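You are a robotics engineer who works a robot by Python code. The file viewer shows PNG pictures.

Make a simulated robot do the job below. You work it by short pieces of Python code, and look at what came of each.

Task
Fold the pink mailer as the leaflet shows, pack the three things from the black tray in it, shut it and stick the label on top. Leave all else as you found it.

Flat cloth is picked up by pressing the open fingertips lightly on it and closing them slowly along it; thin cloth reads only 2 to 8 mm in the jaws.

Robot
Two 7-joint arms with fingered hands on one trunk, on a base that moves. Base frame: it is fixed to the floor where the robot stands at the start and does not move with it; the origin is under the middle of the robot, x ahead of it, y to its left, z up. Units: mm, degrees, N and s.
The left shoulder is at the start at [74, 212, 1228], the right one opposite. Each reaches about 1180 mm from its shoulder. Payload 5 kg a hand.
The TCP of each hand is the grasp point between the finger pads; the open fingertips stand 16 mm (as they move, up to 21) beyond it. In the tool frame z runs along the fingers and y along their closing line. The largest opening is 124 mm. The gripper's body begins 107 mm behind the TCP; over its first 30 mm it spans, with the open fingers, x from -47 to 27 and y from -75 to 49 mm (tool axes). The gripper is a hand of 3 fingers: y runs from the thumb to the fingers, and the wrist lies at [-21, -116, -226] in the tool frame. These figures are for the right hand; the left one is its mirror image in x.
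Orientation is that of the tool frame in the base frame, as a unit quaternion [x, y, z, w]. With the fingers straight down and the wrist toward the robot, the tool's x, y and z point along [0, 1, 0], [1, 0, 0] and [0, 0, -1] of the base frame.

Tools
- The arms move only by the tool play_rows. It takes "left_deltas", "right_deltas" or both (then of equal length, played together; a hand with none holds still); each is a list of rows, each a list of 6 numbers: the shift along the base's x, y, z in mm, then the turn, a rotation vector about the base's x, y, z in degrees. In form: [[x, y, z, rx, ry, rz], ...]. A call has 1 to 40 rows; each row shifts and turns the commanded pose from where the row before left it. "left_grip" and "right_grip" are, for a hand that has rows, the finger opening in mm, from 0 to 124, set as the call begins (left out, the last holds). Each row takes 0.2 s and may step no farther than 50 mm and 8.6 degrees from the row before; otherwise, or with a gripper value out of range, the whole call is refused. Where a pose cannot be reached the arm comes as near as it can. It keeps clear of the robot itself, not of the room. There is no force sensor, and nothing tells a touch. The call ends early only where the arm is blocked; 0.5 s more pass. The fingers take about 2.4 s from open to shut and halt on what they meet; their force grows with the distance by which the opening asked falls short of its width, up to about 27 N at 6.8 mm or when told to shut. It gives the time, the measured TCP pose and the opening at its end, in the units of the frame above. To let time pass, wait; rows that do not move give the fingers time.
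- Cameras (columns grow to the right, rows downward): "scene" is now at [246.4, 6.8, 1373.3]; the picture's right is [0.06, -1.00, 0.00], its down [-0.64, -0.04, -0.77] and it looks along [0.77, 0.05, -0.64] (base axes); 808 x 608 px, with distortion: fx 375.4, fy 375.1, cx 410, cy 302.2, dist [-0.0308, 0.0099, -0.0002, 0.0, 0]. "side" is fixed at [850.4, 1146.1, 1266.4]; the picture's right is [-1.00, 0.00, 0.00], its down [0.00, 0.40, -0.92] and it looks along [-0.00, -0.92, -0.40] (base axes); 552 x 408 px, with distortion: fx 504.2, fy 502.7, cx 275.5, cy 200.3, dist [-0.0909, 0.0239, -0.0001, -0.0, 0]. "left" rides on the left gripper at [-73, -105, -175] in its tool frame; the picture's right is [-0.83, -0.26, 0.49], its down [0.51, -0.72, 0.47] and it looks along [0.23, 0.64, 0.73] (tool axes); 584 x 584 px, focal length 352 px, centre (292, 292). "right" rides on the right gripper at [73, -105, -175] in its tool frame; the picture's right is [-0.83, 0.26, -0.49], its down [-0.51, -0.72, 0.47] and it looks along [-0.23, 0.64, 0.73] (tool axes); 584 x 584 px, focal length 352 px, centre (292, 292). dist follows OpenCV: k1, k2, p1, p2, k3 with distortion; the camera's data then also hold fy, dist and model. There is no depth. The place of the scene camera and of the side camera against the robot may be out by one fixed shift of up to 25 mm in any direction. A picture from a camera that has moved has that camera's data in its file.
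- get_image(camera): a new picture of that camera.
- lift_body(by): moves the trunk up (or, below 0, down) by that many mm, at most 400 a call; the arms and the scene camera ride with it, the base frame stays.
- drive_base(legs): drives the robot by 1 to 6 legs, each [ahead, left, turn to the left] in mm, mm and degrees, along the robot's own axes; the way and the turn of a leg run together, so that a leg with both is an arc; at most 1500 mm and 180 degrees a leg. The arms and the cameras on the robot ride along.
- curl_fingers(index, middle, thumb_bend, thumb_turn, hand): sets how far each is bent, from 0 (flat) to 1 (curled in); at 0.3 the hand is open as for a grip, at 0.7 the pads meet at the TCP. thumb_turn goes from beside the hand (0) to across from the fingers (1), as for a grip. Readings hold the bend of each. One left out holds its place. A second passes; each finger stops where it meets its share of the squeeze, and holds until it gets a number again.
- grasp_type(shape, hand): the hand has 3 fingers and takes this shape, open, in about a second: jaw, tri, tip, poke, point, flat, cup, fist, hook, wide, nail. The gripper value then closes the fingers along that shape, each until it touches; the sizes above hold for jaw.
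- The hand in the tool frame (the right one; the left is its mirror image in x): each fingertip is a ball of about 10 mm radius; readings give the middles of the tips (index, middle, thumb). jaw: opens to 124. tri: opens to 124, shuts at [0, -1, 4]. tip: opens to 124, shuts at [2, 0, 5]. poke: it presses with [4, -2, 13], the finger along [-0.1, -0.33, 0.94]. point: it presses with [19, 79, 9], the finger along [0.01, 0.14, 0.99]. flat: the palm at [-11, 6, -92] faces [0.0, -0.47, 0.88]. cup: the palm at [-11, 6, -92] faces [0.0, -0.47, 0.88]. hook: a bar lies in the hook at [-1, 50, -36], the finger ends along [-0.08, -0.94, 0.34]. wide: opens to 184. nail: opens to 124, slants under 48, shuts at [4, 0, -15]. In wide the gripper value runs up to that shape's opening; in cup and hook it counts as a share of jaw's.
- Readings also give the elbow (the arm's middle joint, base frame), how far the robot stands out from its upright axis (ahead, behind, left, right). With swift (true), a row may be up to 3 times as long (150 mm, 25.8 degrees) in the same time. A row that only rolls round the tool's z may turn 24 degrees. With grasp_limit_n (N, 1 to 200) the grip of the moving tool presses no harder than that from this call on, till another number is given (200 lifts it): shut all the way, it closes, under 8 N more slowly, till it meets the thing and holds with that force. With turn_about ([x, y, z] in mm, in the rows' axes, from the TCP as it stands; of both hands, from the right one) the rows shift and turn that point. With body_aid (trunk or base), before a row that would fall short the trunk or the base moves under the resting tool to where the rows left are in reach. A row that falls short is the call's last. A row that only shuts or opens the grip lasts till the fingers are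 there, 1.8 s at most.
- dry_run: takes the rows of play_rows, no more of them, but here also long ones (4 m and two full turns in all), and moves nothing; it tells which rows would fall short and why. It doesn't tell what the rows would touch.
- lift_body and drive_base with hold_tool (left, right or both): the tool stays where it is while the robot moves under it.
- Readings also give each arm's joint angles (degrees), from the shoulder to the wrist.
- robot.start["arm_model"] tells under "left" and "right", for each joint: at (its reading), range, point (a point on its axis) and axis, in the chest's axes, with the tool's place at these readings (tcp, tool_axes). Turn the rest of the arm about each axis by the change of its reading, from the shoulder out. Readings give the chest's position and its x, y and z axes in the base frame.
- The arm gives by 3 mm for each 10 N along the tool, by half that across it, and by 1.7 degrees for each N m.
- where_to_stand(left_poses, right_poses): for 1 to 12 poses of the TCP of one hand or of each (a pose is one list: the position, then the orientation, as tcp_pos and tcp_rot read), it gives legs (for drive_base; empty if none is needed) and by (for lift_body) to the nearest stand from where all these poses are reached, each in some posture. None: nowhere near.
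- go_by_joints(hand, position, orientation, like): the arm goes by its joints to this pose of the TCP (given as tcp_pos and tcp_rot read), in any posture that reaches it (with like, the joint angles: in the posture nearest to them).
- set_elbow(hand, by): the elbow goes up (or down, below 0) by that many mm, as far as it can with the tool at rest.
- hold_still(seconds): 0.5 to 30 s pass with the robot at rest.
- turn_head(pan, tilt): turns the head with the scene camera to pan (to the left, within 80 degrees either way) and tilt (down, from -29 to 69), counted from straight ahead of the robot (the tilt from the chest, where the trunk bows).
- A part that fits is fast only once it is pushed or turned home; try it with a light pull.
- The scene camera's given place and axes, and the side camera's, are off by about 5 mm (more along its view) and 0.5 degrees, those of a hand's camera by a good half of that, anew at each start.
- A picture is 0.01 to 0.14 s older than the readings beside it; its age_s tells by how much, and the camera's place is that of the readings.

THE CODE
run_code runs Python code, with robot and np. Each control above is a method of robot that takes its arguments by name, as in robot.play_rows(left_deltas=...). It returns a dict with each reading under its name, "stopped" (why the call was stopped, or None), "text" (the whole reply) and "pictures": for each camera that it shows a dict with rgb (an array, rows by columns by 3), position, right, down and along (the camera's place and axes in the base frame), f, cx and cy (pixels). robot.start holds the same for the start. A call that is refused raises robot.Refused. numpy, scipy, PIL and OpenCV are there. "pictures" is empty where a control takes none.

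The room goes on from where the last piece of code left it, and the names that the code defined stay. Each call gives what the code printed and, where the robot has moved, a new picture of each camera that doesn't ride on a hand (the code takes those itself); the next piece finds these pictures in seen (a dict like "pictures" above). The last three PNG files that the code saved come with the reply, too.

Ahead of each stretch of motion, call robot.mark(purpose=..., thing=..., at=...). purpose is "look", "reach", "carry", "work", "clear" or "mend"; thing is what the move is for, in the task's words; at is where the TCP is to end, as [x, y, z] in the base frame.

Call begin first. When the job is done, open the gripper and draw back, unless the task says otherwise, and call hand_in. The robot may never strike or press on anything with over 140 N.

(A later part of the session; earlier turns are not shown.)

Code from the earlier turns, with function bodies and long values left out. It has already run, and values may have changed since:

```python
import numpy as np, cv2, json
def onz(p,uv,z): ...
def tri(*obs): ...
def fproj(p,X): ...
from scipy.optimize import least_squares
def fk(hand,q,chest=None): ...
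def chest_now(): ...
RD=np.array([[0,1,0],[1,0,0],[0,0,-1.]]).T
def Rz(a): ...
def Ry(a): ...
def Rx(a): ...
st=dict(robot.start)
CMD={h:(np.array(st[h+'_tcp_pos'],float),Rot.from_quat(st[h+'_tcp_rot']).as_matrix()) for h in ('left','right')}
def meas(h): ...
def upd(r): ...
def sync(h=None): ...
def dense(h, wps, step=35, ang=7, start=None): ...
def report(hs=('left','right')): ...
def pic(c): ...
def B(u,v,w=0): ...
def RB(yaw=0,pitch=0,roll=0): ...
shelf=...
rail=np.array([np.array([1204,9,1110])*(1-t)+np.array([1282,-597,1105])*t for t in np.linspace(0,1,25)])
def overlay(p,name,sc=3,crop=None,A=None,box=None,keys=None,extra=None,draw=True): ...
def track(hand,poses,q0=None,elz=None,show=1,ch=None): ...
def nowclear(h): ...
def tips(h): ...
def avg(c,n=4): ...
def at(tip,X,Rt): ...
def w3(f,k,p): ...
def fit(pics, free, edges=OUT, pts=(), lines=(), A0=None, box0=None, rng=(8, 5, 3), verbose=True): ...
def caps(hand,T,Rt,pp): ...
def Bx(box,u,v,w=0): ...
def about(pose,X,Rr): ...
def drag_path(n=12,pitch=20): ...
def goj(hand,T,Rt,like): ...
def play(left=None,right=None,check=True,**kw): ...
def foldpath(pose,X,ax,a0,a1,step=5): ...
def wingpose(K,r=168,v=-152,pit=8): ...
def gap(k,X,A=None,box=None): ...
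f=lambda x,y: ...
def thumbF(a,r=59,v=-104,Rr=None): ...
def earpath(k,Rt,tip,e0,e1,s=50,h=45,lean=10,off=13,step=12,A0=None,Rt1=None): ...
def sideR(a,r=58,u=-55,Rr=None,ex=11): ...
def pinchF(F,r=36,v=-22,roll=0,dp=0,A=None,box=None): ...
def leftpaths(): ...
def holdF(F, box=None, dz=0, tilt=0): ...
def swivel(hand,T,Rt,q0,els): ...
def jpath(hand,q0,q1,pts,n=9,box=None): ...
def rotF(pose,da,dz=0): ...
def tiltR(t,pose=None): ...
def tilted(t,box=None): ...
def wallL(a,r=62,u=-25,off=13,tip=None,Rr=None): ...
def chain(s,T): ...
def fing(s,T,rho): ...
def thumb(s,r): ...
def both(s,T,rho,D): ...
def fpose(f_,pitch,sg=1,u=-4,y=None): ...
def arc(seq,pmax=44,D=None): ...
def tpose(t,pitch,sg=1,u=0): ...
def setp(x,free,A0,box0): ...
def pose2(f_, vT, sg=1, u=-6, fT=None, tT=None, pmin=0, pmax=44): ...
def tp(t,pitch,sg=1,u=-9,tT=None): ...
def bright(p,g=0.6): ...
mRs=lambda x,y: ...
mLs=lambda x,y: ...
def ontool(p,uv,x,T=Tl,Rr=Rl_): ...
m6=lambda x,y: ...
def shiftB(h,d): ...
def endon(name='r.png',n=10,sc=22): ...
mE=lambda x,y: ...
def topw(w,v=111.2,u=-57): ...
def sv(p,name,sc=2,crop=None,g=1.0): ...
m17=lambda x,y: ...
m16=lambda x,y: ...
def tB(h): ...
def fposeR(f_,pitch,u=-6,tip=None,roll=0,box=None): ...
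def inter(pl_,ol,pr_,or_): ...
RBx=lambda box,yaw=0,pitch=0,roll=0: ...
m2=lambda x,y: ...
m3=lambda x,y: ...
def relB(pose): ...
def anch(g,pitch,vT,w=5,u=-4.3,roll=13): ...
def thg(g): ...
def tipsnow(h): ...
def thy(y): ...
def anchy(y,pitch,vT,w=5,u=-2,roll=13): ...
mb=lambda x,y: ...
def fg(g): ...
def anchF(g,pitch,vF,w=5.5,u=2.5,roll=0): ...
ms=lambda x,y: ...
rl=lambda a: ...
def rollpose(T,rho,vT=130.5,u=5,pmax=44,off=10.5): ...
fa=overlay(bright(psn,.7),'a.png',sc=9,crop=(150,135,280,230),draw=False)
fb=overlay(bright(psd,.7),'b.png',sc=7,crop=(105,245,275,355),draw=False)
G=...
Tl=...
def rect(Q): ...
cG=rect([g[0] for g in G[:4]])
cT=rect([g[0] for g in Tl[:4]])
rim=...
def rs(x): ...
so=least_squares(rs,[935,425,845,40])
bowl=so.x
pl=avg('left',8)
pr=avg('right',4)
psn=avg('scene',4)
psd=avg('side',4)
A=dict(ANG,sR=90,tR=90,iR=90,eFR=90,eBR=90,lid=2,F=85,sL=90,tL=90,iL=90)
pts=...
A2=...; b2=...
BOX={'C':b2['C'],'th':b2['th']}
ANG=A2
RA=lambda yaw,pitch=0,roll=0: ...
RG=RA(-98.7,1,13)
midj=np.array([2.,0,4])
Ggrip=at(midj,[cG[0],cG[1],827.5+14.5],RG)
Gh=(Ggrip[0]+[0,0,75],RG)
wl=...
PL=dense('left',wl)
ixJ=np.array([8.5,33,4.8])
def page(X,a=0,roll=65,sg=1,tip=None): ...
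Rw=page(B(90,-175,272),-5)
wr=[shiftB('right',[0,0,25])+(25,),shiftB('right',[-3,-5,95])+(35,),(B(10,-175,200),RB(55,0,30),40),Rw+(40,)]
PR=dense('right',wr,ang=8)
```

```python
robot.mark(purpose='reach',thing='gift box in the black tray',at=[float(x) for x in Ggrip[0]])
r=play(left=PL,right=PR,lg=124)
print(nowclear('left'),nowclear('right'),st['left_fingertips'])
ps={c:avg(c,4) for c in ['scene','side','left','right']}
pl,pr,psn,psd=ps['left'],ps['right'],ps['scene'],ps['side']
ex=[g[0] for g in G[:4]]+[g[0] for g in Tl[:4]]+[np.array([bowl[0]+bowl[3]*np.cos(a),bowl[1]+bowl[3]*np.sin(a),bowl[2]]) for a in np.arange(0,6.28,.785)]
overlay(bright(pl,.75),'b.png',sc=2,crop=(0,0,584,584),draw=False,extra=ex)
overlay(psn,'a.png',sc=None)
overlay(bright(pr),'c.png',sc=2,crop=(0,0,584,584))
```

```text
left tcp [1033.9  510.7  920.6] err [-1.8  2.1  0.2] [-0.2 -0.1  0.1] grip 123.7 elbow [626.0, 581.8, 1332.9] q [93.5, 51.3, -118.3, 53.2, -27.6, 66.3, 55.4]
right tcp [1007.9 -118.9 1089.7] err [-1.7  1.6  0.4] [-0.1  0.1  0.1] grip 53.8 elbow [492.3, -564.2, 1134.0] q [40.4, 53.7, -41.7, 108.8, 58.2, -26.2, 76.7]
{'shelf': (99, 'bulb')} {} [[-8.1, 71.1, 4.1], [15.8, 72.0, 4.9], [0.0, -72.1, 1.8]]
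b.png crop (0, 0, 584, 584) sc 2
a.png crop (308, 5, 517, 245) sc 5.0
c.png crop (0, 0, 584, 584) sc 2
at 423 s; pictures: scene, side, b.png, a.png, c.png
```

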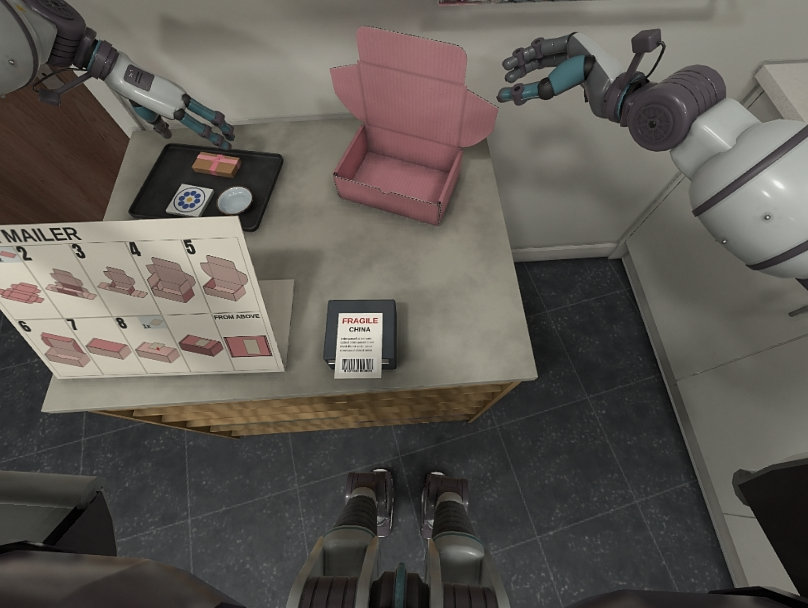

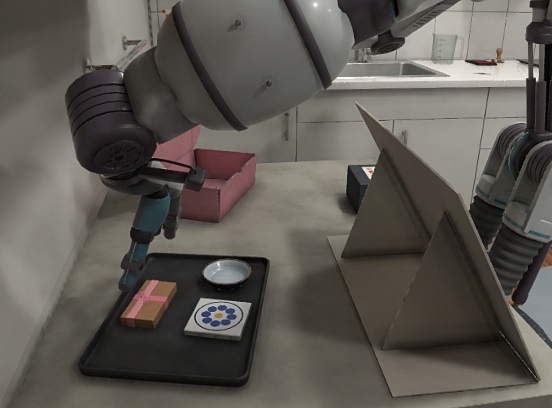

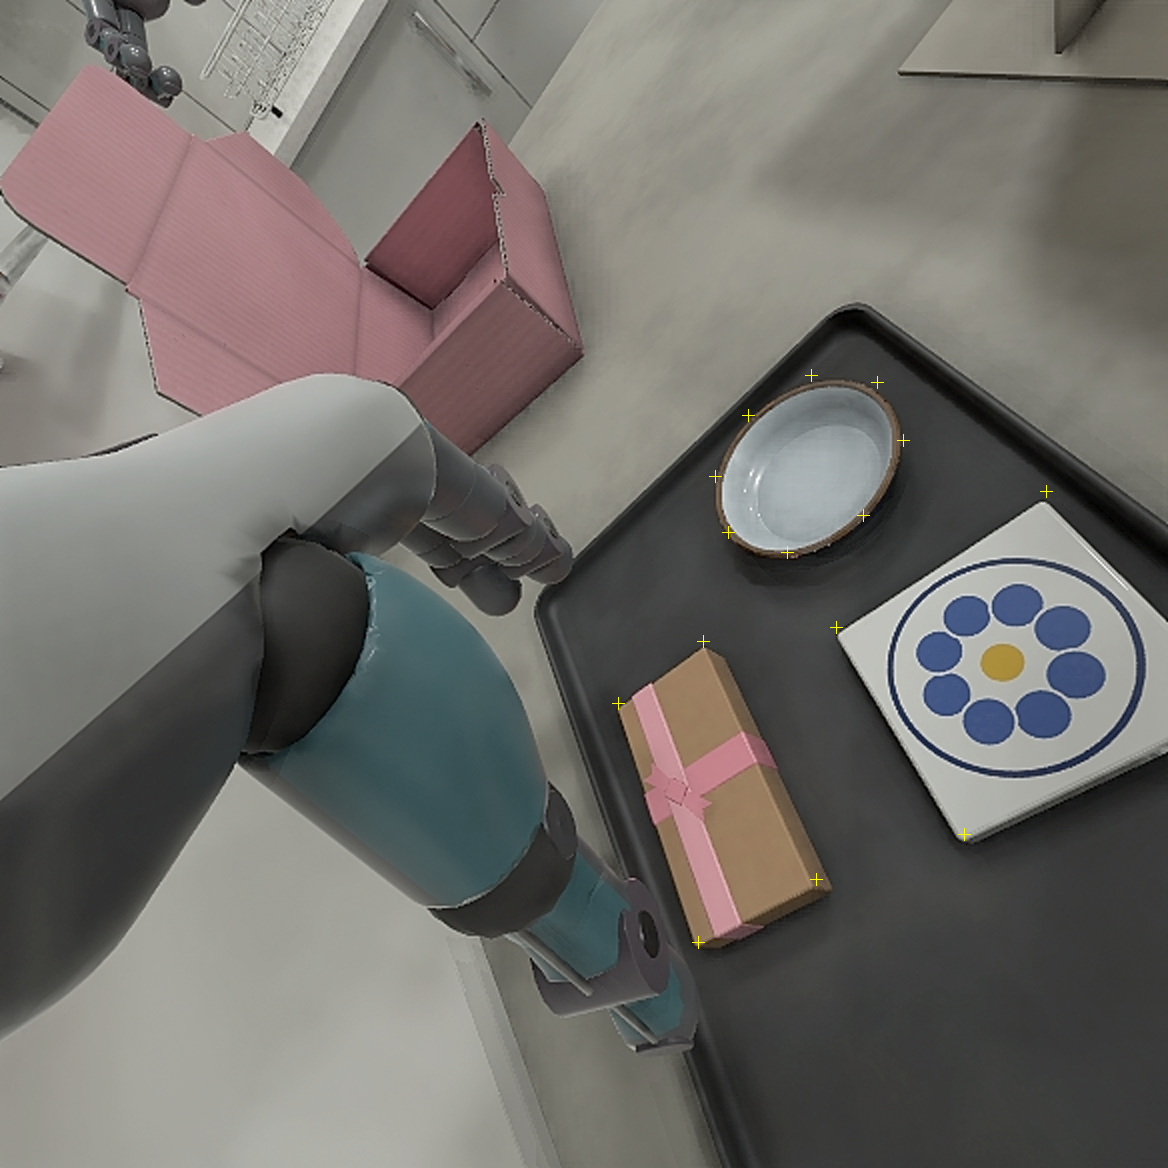

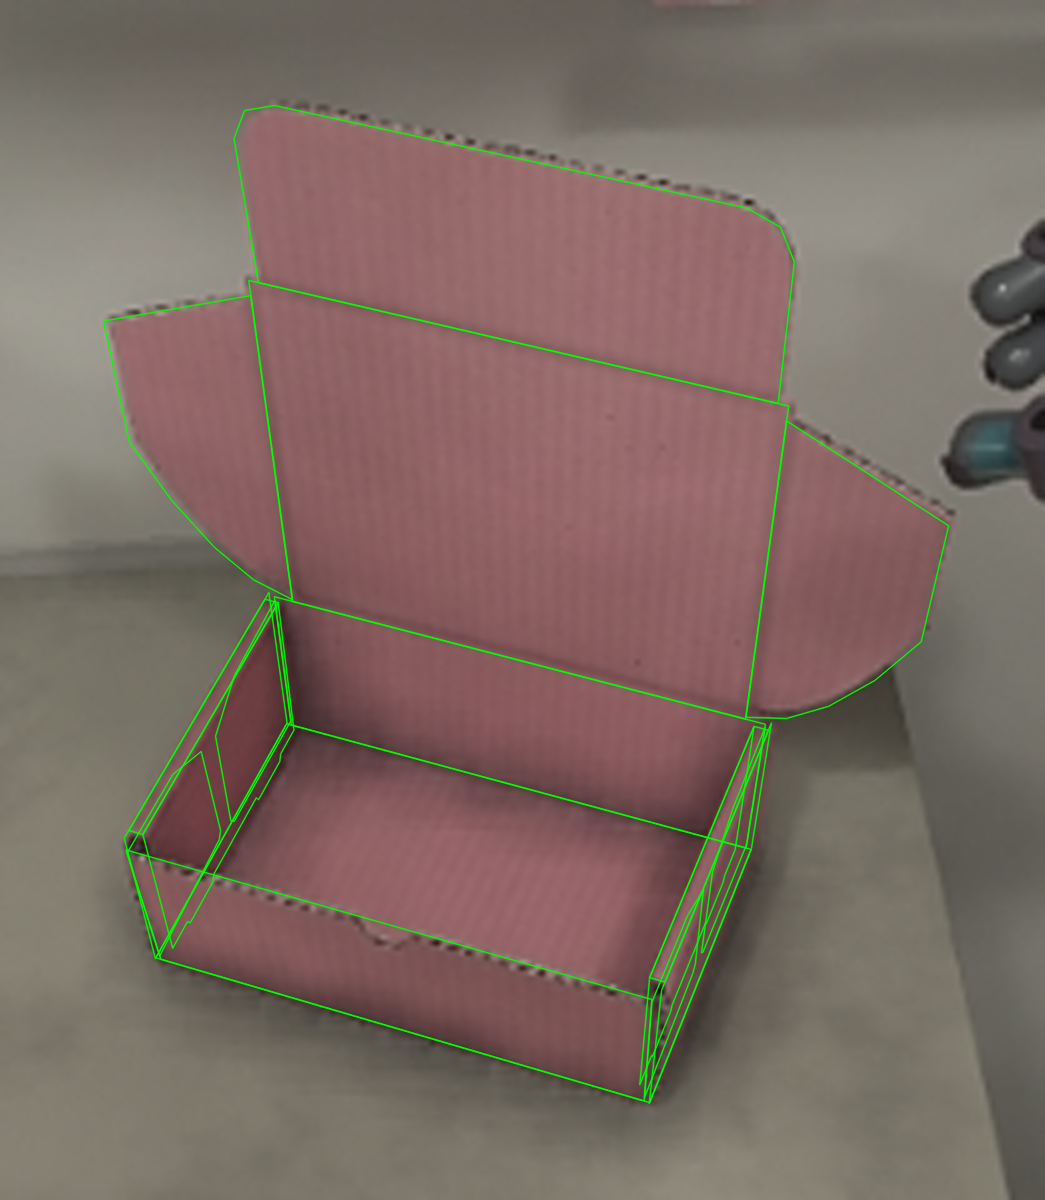

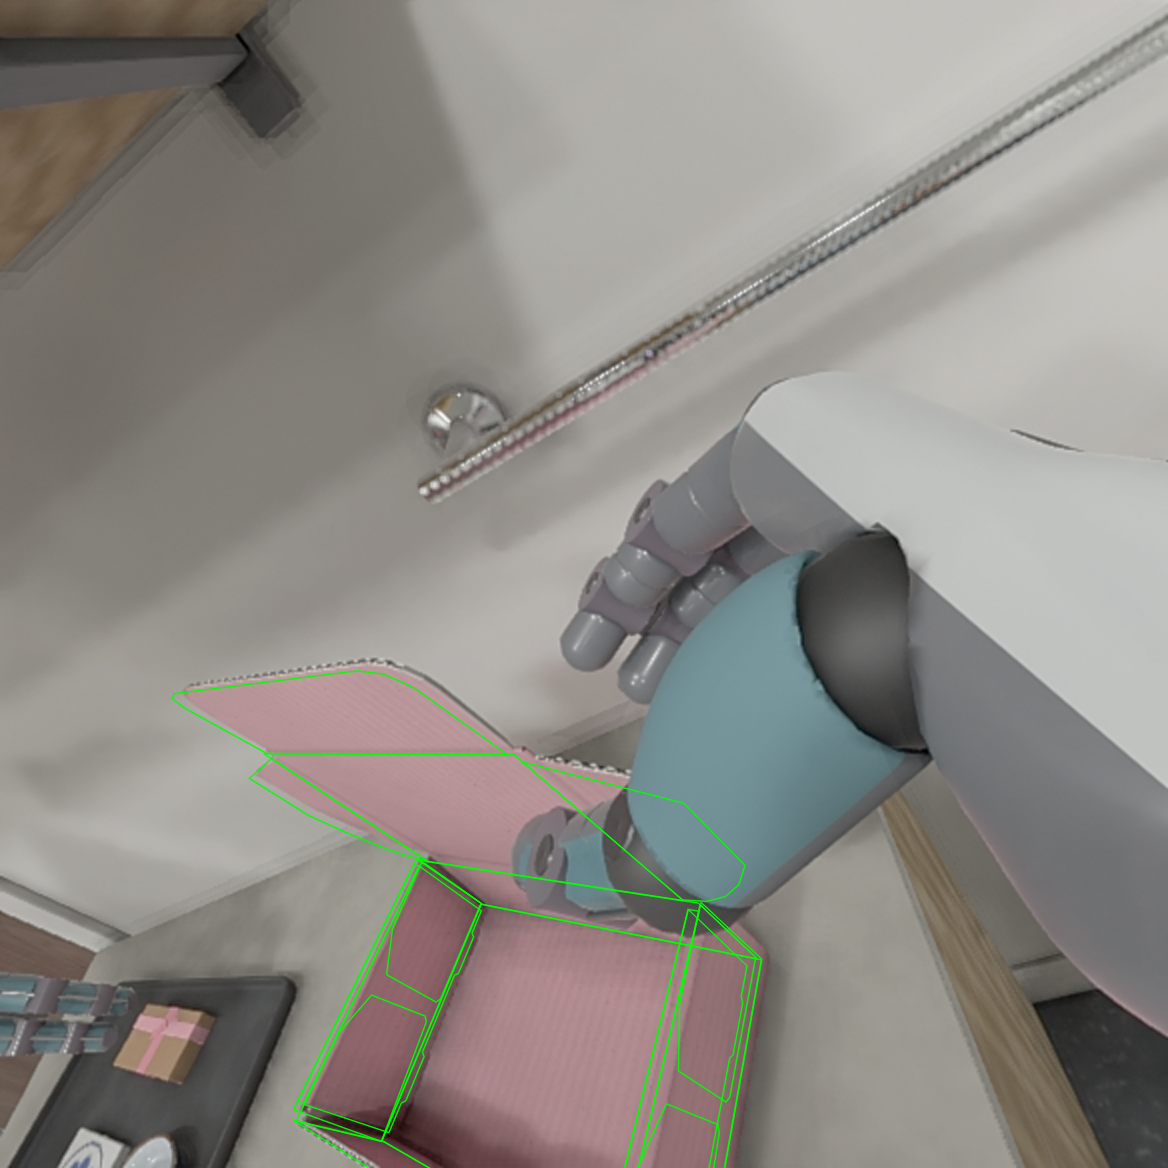

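```python
psn0=psn
gl=[(700,946),(620,710),(711,648),(825,886)]
sa=[(463,148),(810,207),(738,345),(380,288)]; sb=[(110,507),(293,242),(498,262),(340,530)]
G2=[tri((pl,m2(*l)),(psn,fa(*a)),(psd,fb(*b))) for l,a,b in zip(gl,sa,sb)]
for g in G2: print(g)
for z in (843,840,838): print(z,end=' '); rect([onz(pl,m2(*l),z) for l in gl])
tl_=[(965,838),(839,636),(1044,503)]
for l,a,b in zip(tl_,[(293,435),(577,485),(435,738)],[(553,598),(672,368),(1028,405)]): print(tri((pl,m2(*l)),(psn,fa(*a)),(psd,fb(*b))))
for z in (836,833,830):
    Q=[onz(pl,m2(*l),z) for l in tl_]; print(z,((Q[0]+Q[2])/2).round(1),np.linalg.norm(Q[0]-Q[1]).round(1),np.linalg.norm(Q[2]-Q[1]).round(1),onz(pl,m2(1002,662),z).round(1))
overlay(bright(pl,.75),'b.png',sc=5,crop=(290,290,500,490),draw=False)
overlay(bright(pl,.75),'a.png',sc=8,crop=(345,180,465,295),draw=False)
```

```text
(array([1071.3,  554. ,  842.3]), [0.9, 0.5, 0.7])
(array([1055.9,  455.6,  842.2]), [1.6, 1.0, 1.8])
(array([1007.3,  463.1,  841.2]), [2.6, 1.0, 2.1])
(array([1021.7,  562.1,  842.1]), [2.0, 1.1, 1.4])
843 c [1038.2  511.3  843. ] a 51.1 -10.5 b 98.1 81.3
840 c [1039.4  509.7  840. ] a 51.7 -10.5 b 99.4 81.3
838 c [1040.3  508.6  838. ] a 52.2 -10.5 b 100.2 81.3
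(array([977.8, 574.3, 835.7]), [0.7, 0.4, 0.5])
(array([964.9, 496. , 835.7]), [1.8, 0.7, 1.6])
(array([886.9, 509.5, 834.8]), [1.9, 0.6, 1.8])
836 [933.2 543.3 836. ] 77.9 77.8 [933.8 542.3 836. ]
833 [933.1 542.2 833. ] 78.9 78.8 [933.7 541.1 833. ]
830 [933. 541. 830.] 79.9 79.8 [933.7 539.9 830. ]
b.png crop (290, 290, 500, 490) sc 5
a.png crop (345, 180, 465, 295) sc 8
at 423 s; pictures: b.png, a.png
```

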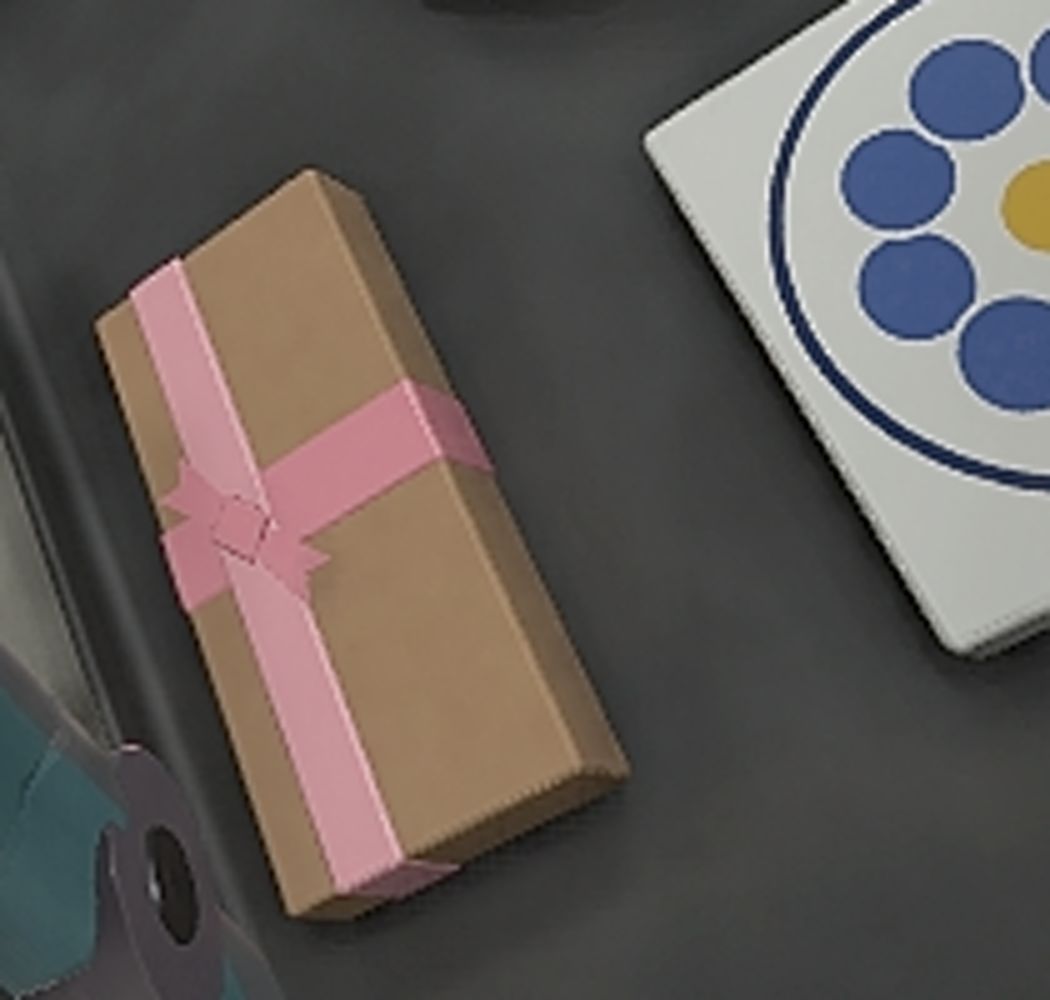

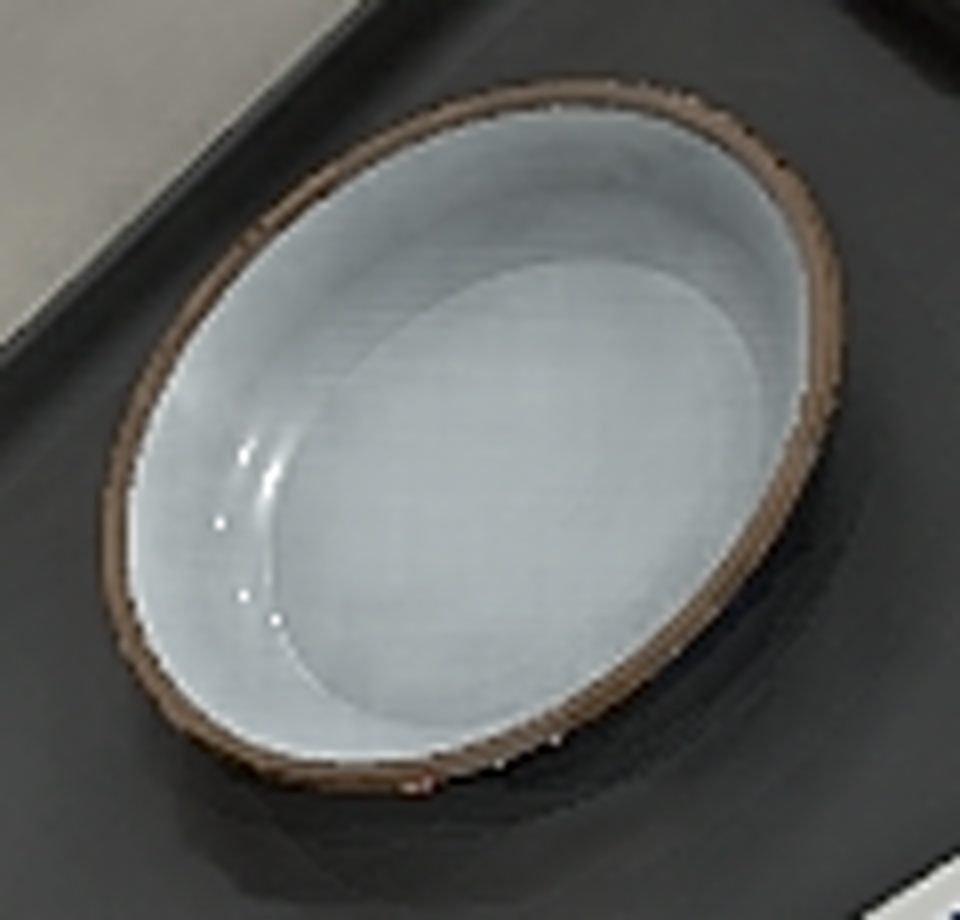

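```python
mz=lambda x,y:(290+(x+.5)/5-.5,290+(y+.5)/5-.5)
gl=[(290,915),(96,325),(310,168),(583,762)]
G2=[tri((pl,mz(*l)),(psn,fa(*a)),(psd,fb(*b)))[0] for l,a,b in zip(gl,sa,sb)]; cG=rect(G2)
rect([onz(pl,mz(*l),cG[2]) for l in gl])
for top,bot in (((583,762),(629,771)),((310,168),(358,194))):
    X=onz(pl,mz(*top),cG[2]); zs=np.arange(815,840,.1); d=[np.linalg.norm(fproj(pl,[X[0],X[1],z])[0]-np.array(mz(*bot))) for z in zs]; print('gift bottom z',zs[np.argmin(d)].round(1))
mq=lambda x,y:(345+(x+.5)/8-.5,180+(y+.5)/8-.5)
rim2=rim+[(pl,mq(*p)) for p in [(100,540),(150,365),(262,215),(420,108),(580,73),(740,118),(842,290),(815,450),(700,625),(540,740),(360,797),(185,735)]]
so=least_squares(lambda x:[np.linalg.norm(onz(p,uv,x[2])[:2]-x[:2])-x[3] for p,uv in rim2],bowl); print('bowl',so.x.round(1),so.fun.round(1)); bowl=so.x
Ggrip=at(midj,[1039.5+1.8,509-2.0,839.7],RG)
PL=dense('left',[(Ggrip[0]+[0,0,25],RG,28),(Ggrip[0],RG,9)])
robot.mark(purpose='reach',thing='gift box',at=[float(x) for x in Ggrip[0]])
r=play(left=PL); print(tips('left').round(1),nowclear('left'))
pl=avg('left',2); overlay(bright(pl,.75),'b.png',sc=3,crop=(150,200,500,550),draw=False)
```

```text
c [1039.6  508.2  842.3] a 49.1 -8.5 b 99.7 81.2
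c [1040.4  509.1  842.3] a 49.3 -8.8 b 98.7 80.9
gift bottom z 828.7
gift bottom z 827.5
bowl [929.2 433.1 845.5  40.8] [-0.1 -1.  -0.5 -0.8 -1.1 -1.4  0.5  1.   1.8  1.5 -0.3  0.8  1.5  1.9  2.5 -0.2 -1.9 -0.   1.5 -0.7 -0.3 -1.3 -1.2 -1.1 -1.5 -1.6 -0.7 -0.4  0.2  0.5  1.8
  0.6]
left tcp [1037.3  508.   842.2] err [-1.2  0.5 -0.9] [-0.2 -0.1  0.1] grip 123.7 elbow [644.8, 560.1, 1276.4] q [84.7, 46.4, -115.3, 43.9, -25.1, 66.4, 49.8]
[[1019.8  438.6  837.9]
 [1042.9  434.3  842.5]
 [1048.4  579.2  838.9]] {'leaf': (105, 'fore')}
b.png crop (150, 200, 500, 550) sc 3
at 424 s; pictures: scene, side, b.png
```

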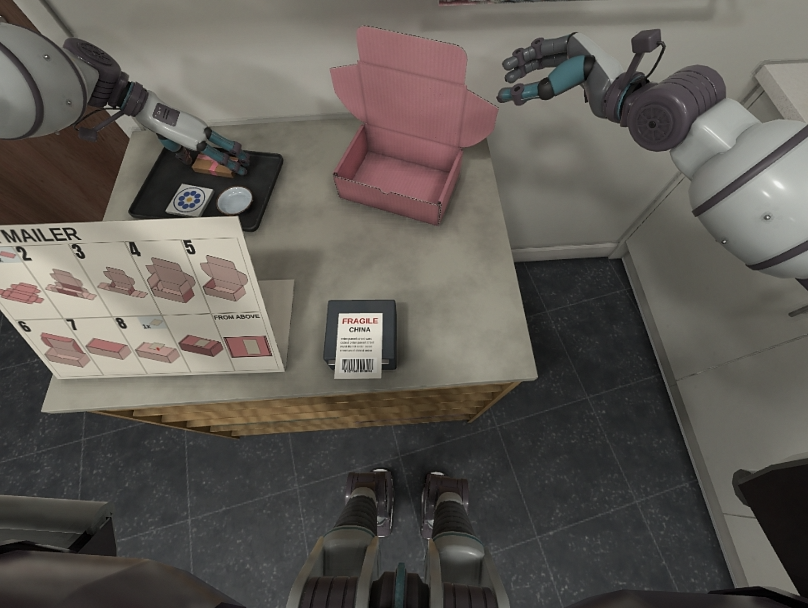

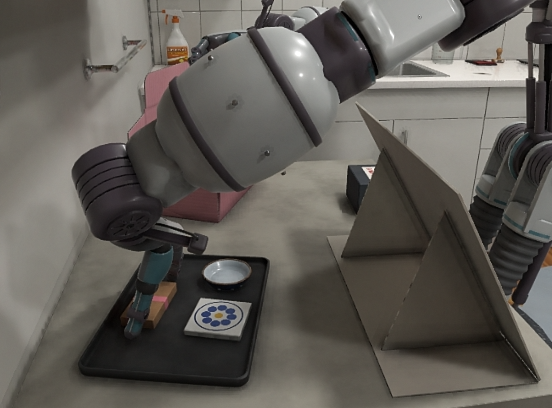

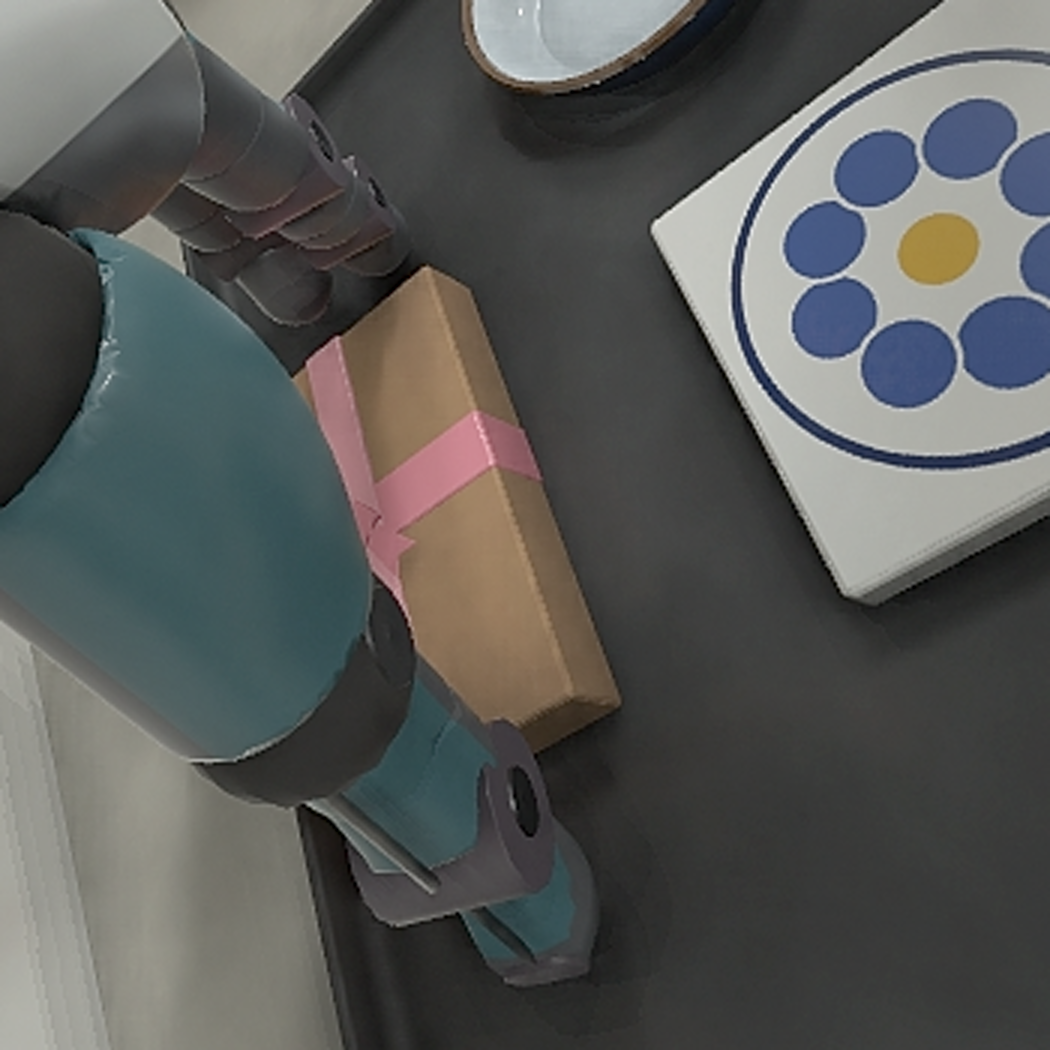

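```python
r=play(left=[CMD['left']],lg=88,grasp_limit_n=12)
print(st['left_grip_width'],st['left_fingertips'])
T0,R0=meas('left'); cgift=np.array([1040,508.6,828.]); og=R0.T@(cgift-T0); og[1]=np.mean([np.mean(st['left_fingertips'][:2],0)[1],st['left_fingertips'][2][1]]); print(og)
RP=RB(-90,1,13)
bias=np.array([-1.8,1.2,-.8])
def placeP(o,X,R): return (X-R@o-bias,R)
Gp=placeP(og,B(46,8,.3),RP)
p0=CMD['left'][0]
w=[(p0+[0,0,12],RG,12),(p0+[0,-10,60],RG,30),(np.array([1035,380,945.]),RA(-101,1,13),45),placeP(og,B(30,150,118),RP)+(45,),placeP(og,B(40,30,108),RP)+(40,),placeP(og,B(44,8,85),RP)+(25,),placeP(og,B(45,8,35),RP)+(25,)]
PL=dense('left',w); print(len(PL)); o=track('left',PL,show=3)
if 90<st['left_grip_width']<108:
    robot.mark(purpose='carry',thing='gift box',at=[float(x) for x in Gp[0]])
    r=play(left=PL); print(st['left_fingertips'],nowclear('left'))
    pl=avg('left',3); psn=avg('scene',3); pr=avg('right',2)
    T,Rt=meas('left'); Rg=Rt@R0.T@Rz(-8.6)
    ex=[T+Rt@og+Rg@np.array([x,y,z]) for x in (-24.6,24.6) for y in (-49.8,49.8) for z in (0,14.3)]
    overlay(bright(pl),'b.png',sc=2,crop=(0,0,584,584),extra=ex,keys=['floor','F','K','iL','iR'])
    overlay(psn,'a.png',sc=None,extra=ex)
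```

```text
left tcp [1037.4  508.1  843.9] err [-1.1  0.6  0.8] [-0.2 -0.1  0.1] grip 98.6 elbow [641.2, 557.3, 1275.4] q [84.6, 46.3, -115.3, 43.8, -25.1, 66.3, 49.7]
98.6 [[-7.6, 58.0, 5.9], [15.8, 59.4, 5.4], [-1.2, -57.1, 4.0]]
[-1.2  0.8 16. ]
19
0 [1038.  507.  855.] [  86.   47. -115.   45.  -26.   66.   51.] 0.0 [ 643.  559. 1286.] {'leaf': (113, 'fore')}
3 [1037.  458.  917.] [  93.   51. -115.   59.  -32.   62.   60.] 0.0 [ 627.  583. 1330.] {'shelf': (101, 'bulb')}
6 [1046.  337.  948.] [  96.   48. -113.   69.  -37.   57.   71.] 0.0 [ 649.  563. 1346.] {'shelf': (80, 'bulb')}
9 [1079.  210.  958.] [  94.   37. -110.   66.  -40.   56.   76.] 0.0 [ 703.  495. 1337.] {'shelf': (50, 'bulb')}
12 [1060.  121.  950.] [  94.   33. -110.   72.  -44.   50.   84.] 0.0 [ 720.  468. 1336.] {'shelf': (64, 'bulb')}
15 [1052.   70.  925.] [  93.   29. -111.   72.  -45.   45.   87.] 0.0 [ 734.  439. 1324.] {'shelf': (82, 'bulb')}
18 [1053.   69.  875.] [  90.   27. -112.   68.  -42.   44.   82.] 0.0 [ 737.  423. 1297.] {'shelf': (110, 'bulb')}
STOPPED stopped in row 11 (left hand): the arm was blocked; the commanded pose is now the measured one
time_s: 427.9
left_tcp_pos: [1067.6, 246.1, 955.9]
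left_tcp_rot: [0.985, -0.132, 0.107, 0.026]
left_grip_width: 99.0
left_shape: wide
left_bend: [0.38, 0.38, 0.39, 0.99]
left_fingertips: [[-7.6, 58.0, 5.9], [15.8, 59.4, 5.4], [0.1, -56.9, 4.1]]
left_joint angles: [99.2, 38.7, -120.2, 67.4, -30.8, 54.0, 70.8]
left_elbow: [695.0, 506.7, 1366.2]
right_tcp_pos: [1007.7, -118.5, 1089.2]
right_tcp_rot: [0.654, 0.533, 0.415, -0.339]
right_grip_width: 53.8
right_shape: fingers
right_bend: [0.56, 0.56, 0.54, 1.0]
right_fingertips: [[8.6, 31.2, 5.1], [-15.2, 31.7, 4.6], [0.2, -37.3, 4.0]]
right_joint an
left tcp [1067.6  246.1  955.9] err [ 15.  176.7  81.2] [-0.2  0.5  1.2] grip 99.0 elbow [695.0, 506.7, 1366.2] q [99.2, 38.7, -120.2, 67.4, -30.8, 54.0, 70.8]
[[-7.6, 58.0, 5.9], [15.8, 59.4, 5.4], [0.1, -56.9, 4.1]] {'shelf': (51, 'bulb')}
b.png crop (0, 0, 584, 584) sc 2
a.png crop (308, 5, 517, 244) sc 5.021
at 428 s; pictures: scene, side, b.png, a.png
```

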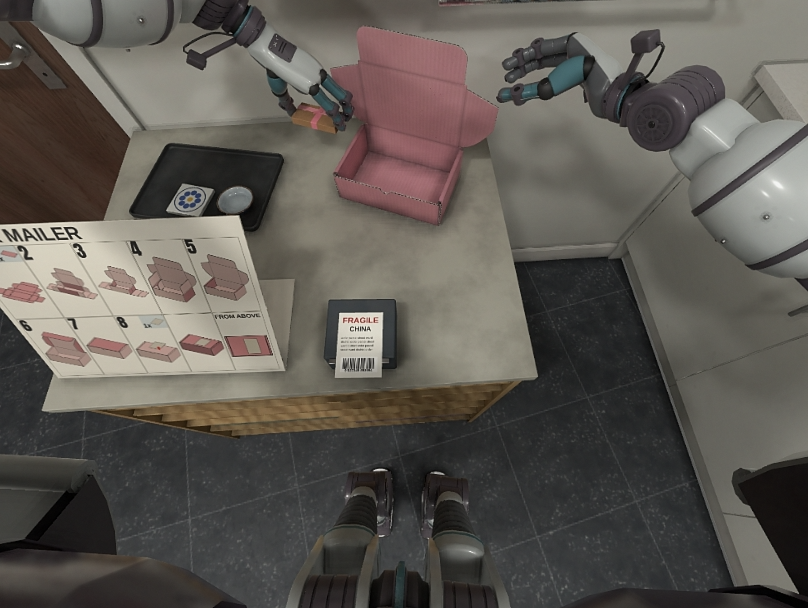

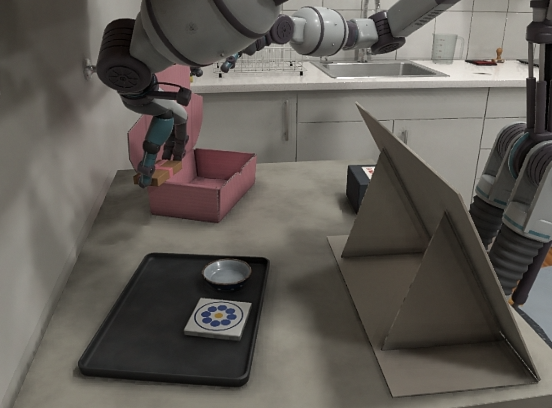

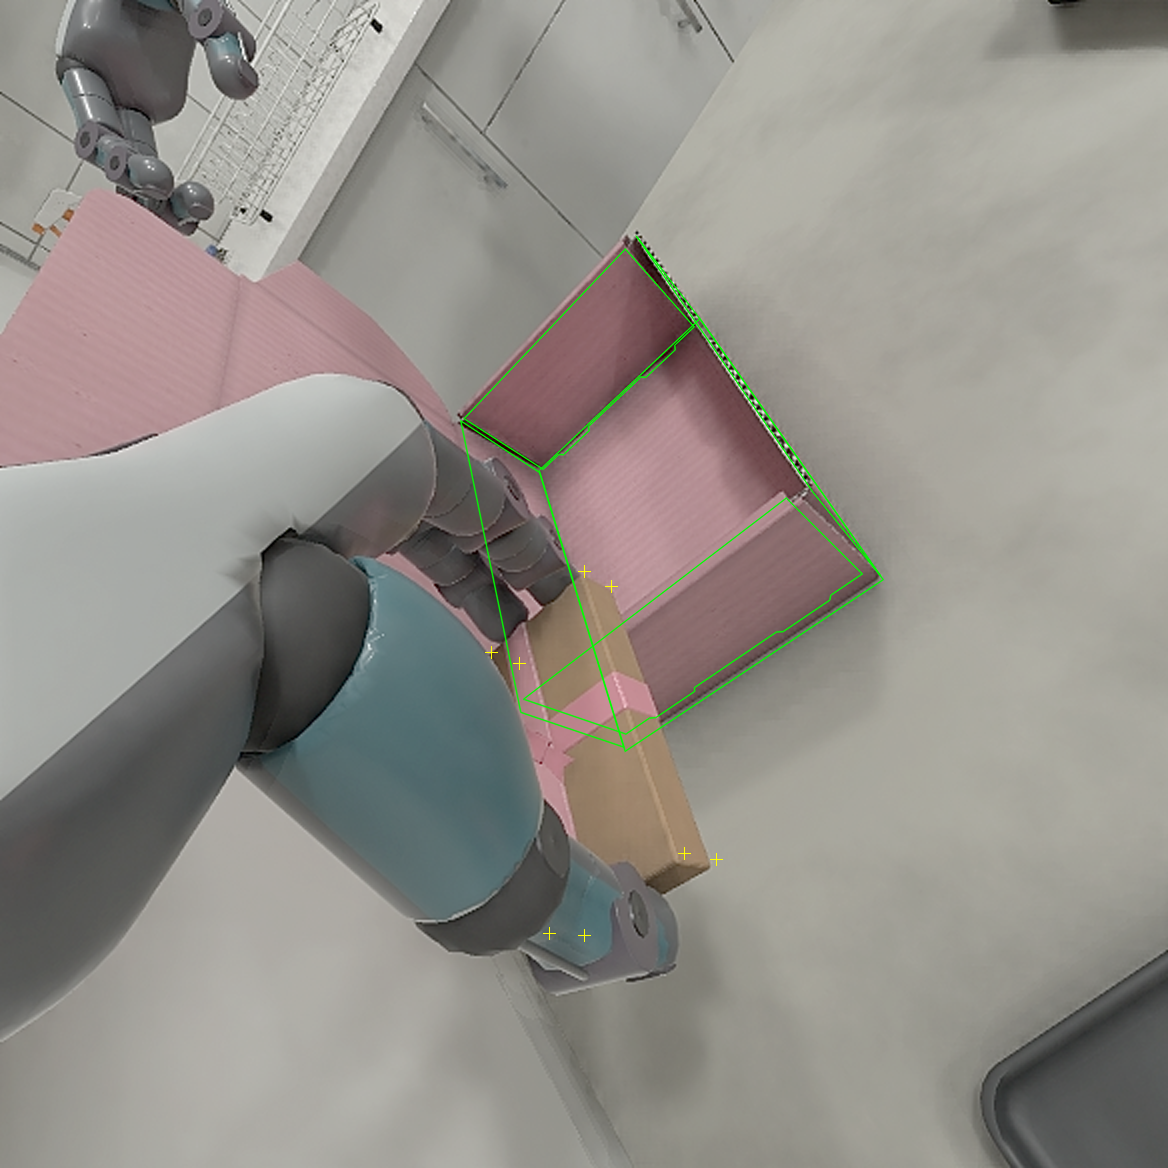

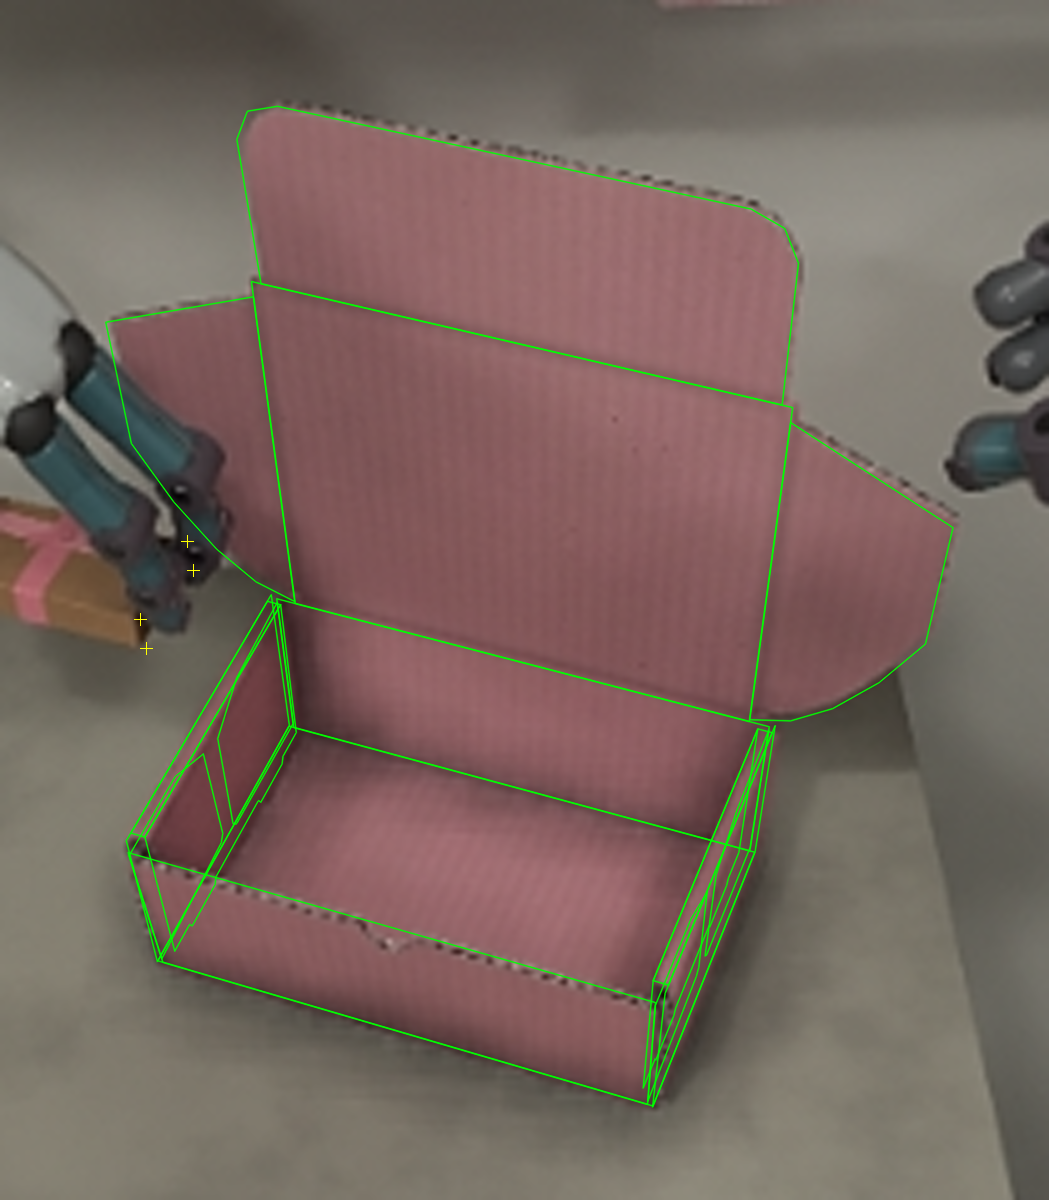

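```python
sync('left')
print(CMD['left'][0], relB(CMD['left']))
ps=pic('scene'); pd=pic('side'); pl=pic('left'); pr=pic('right')
sv(ps,'s.png',2); sv(pd,'d.png',2.5); sv(pl,'l.png',1.6)
print(shelf.min(0),shelf.max(0)); print(rail.min(0),rail.max(0))
print(nowclear('left'))
T,Rt,pp=fk('left',st['left_joint angles'],chest_now()); print(np.round(pp))
```

```text
[1067.6  246.1  955.9] (array([  8.3, 182. , 132.9]), array([-88.8,  -1.3,  12.6]))
[1010.2 -170.  1310. ] [1200.6  790.  1310. ]
[1204. -597. 1105.] [1282.    9. 1110.]
{'shelf': (51, 'bulb')}
[[ 305.  147. 1375.]
 [ 304.  231. 1375.]
 [ 416.  321. 1378.]
 [ 696.  507. 1367.]
 [ 829.  484. 1311.]
 [1073.  370. 1178.]
 [1073.  334. 1136.]]
at 428 s; pictures: s.png, d.png, l.png
```

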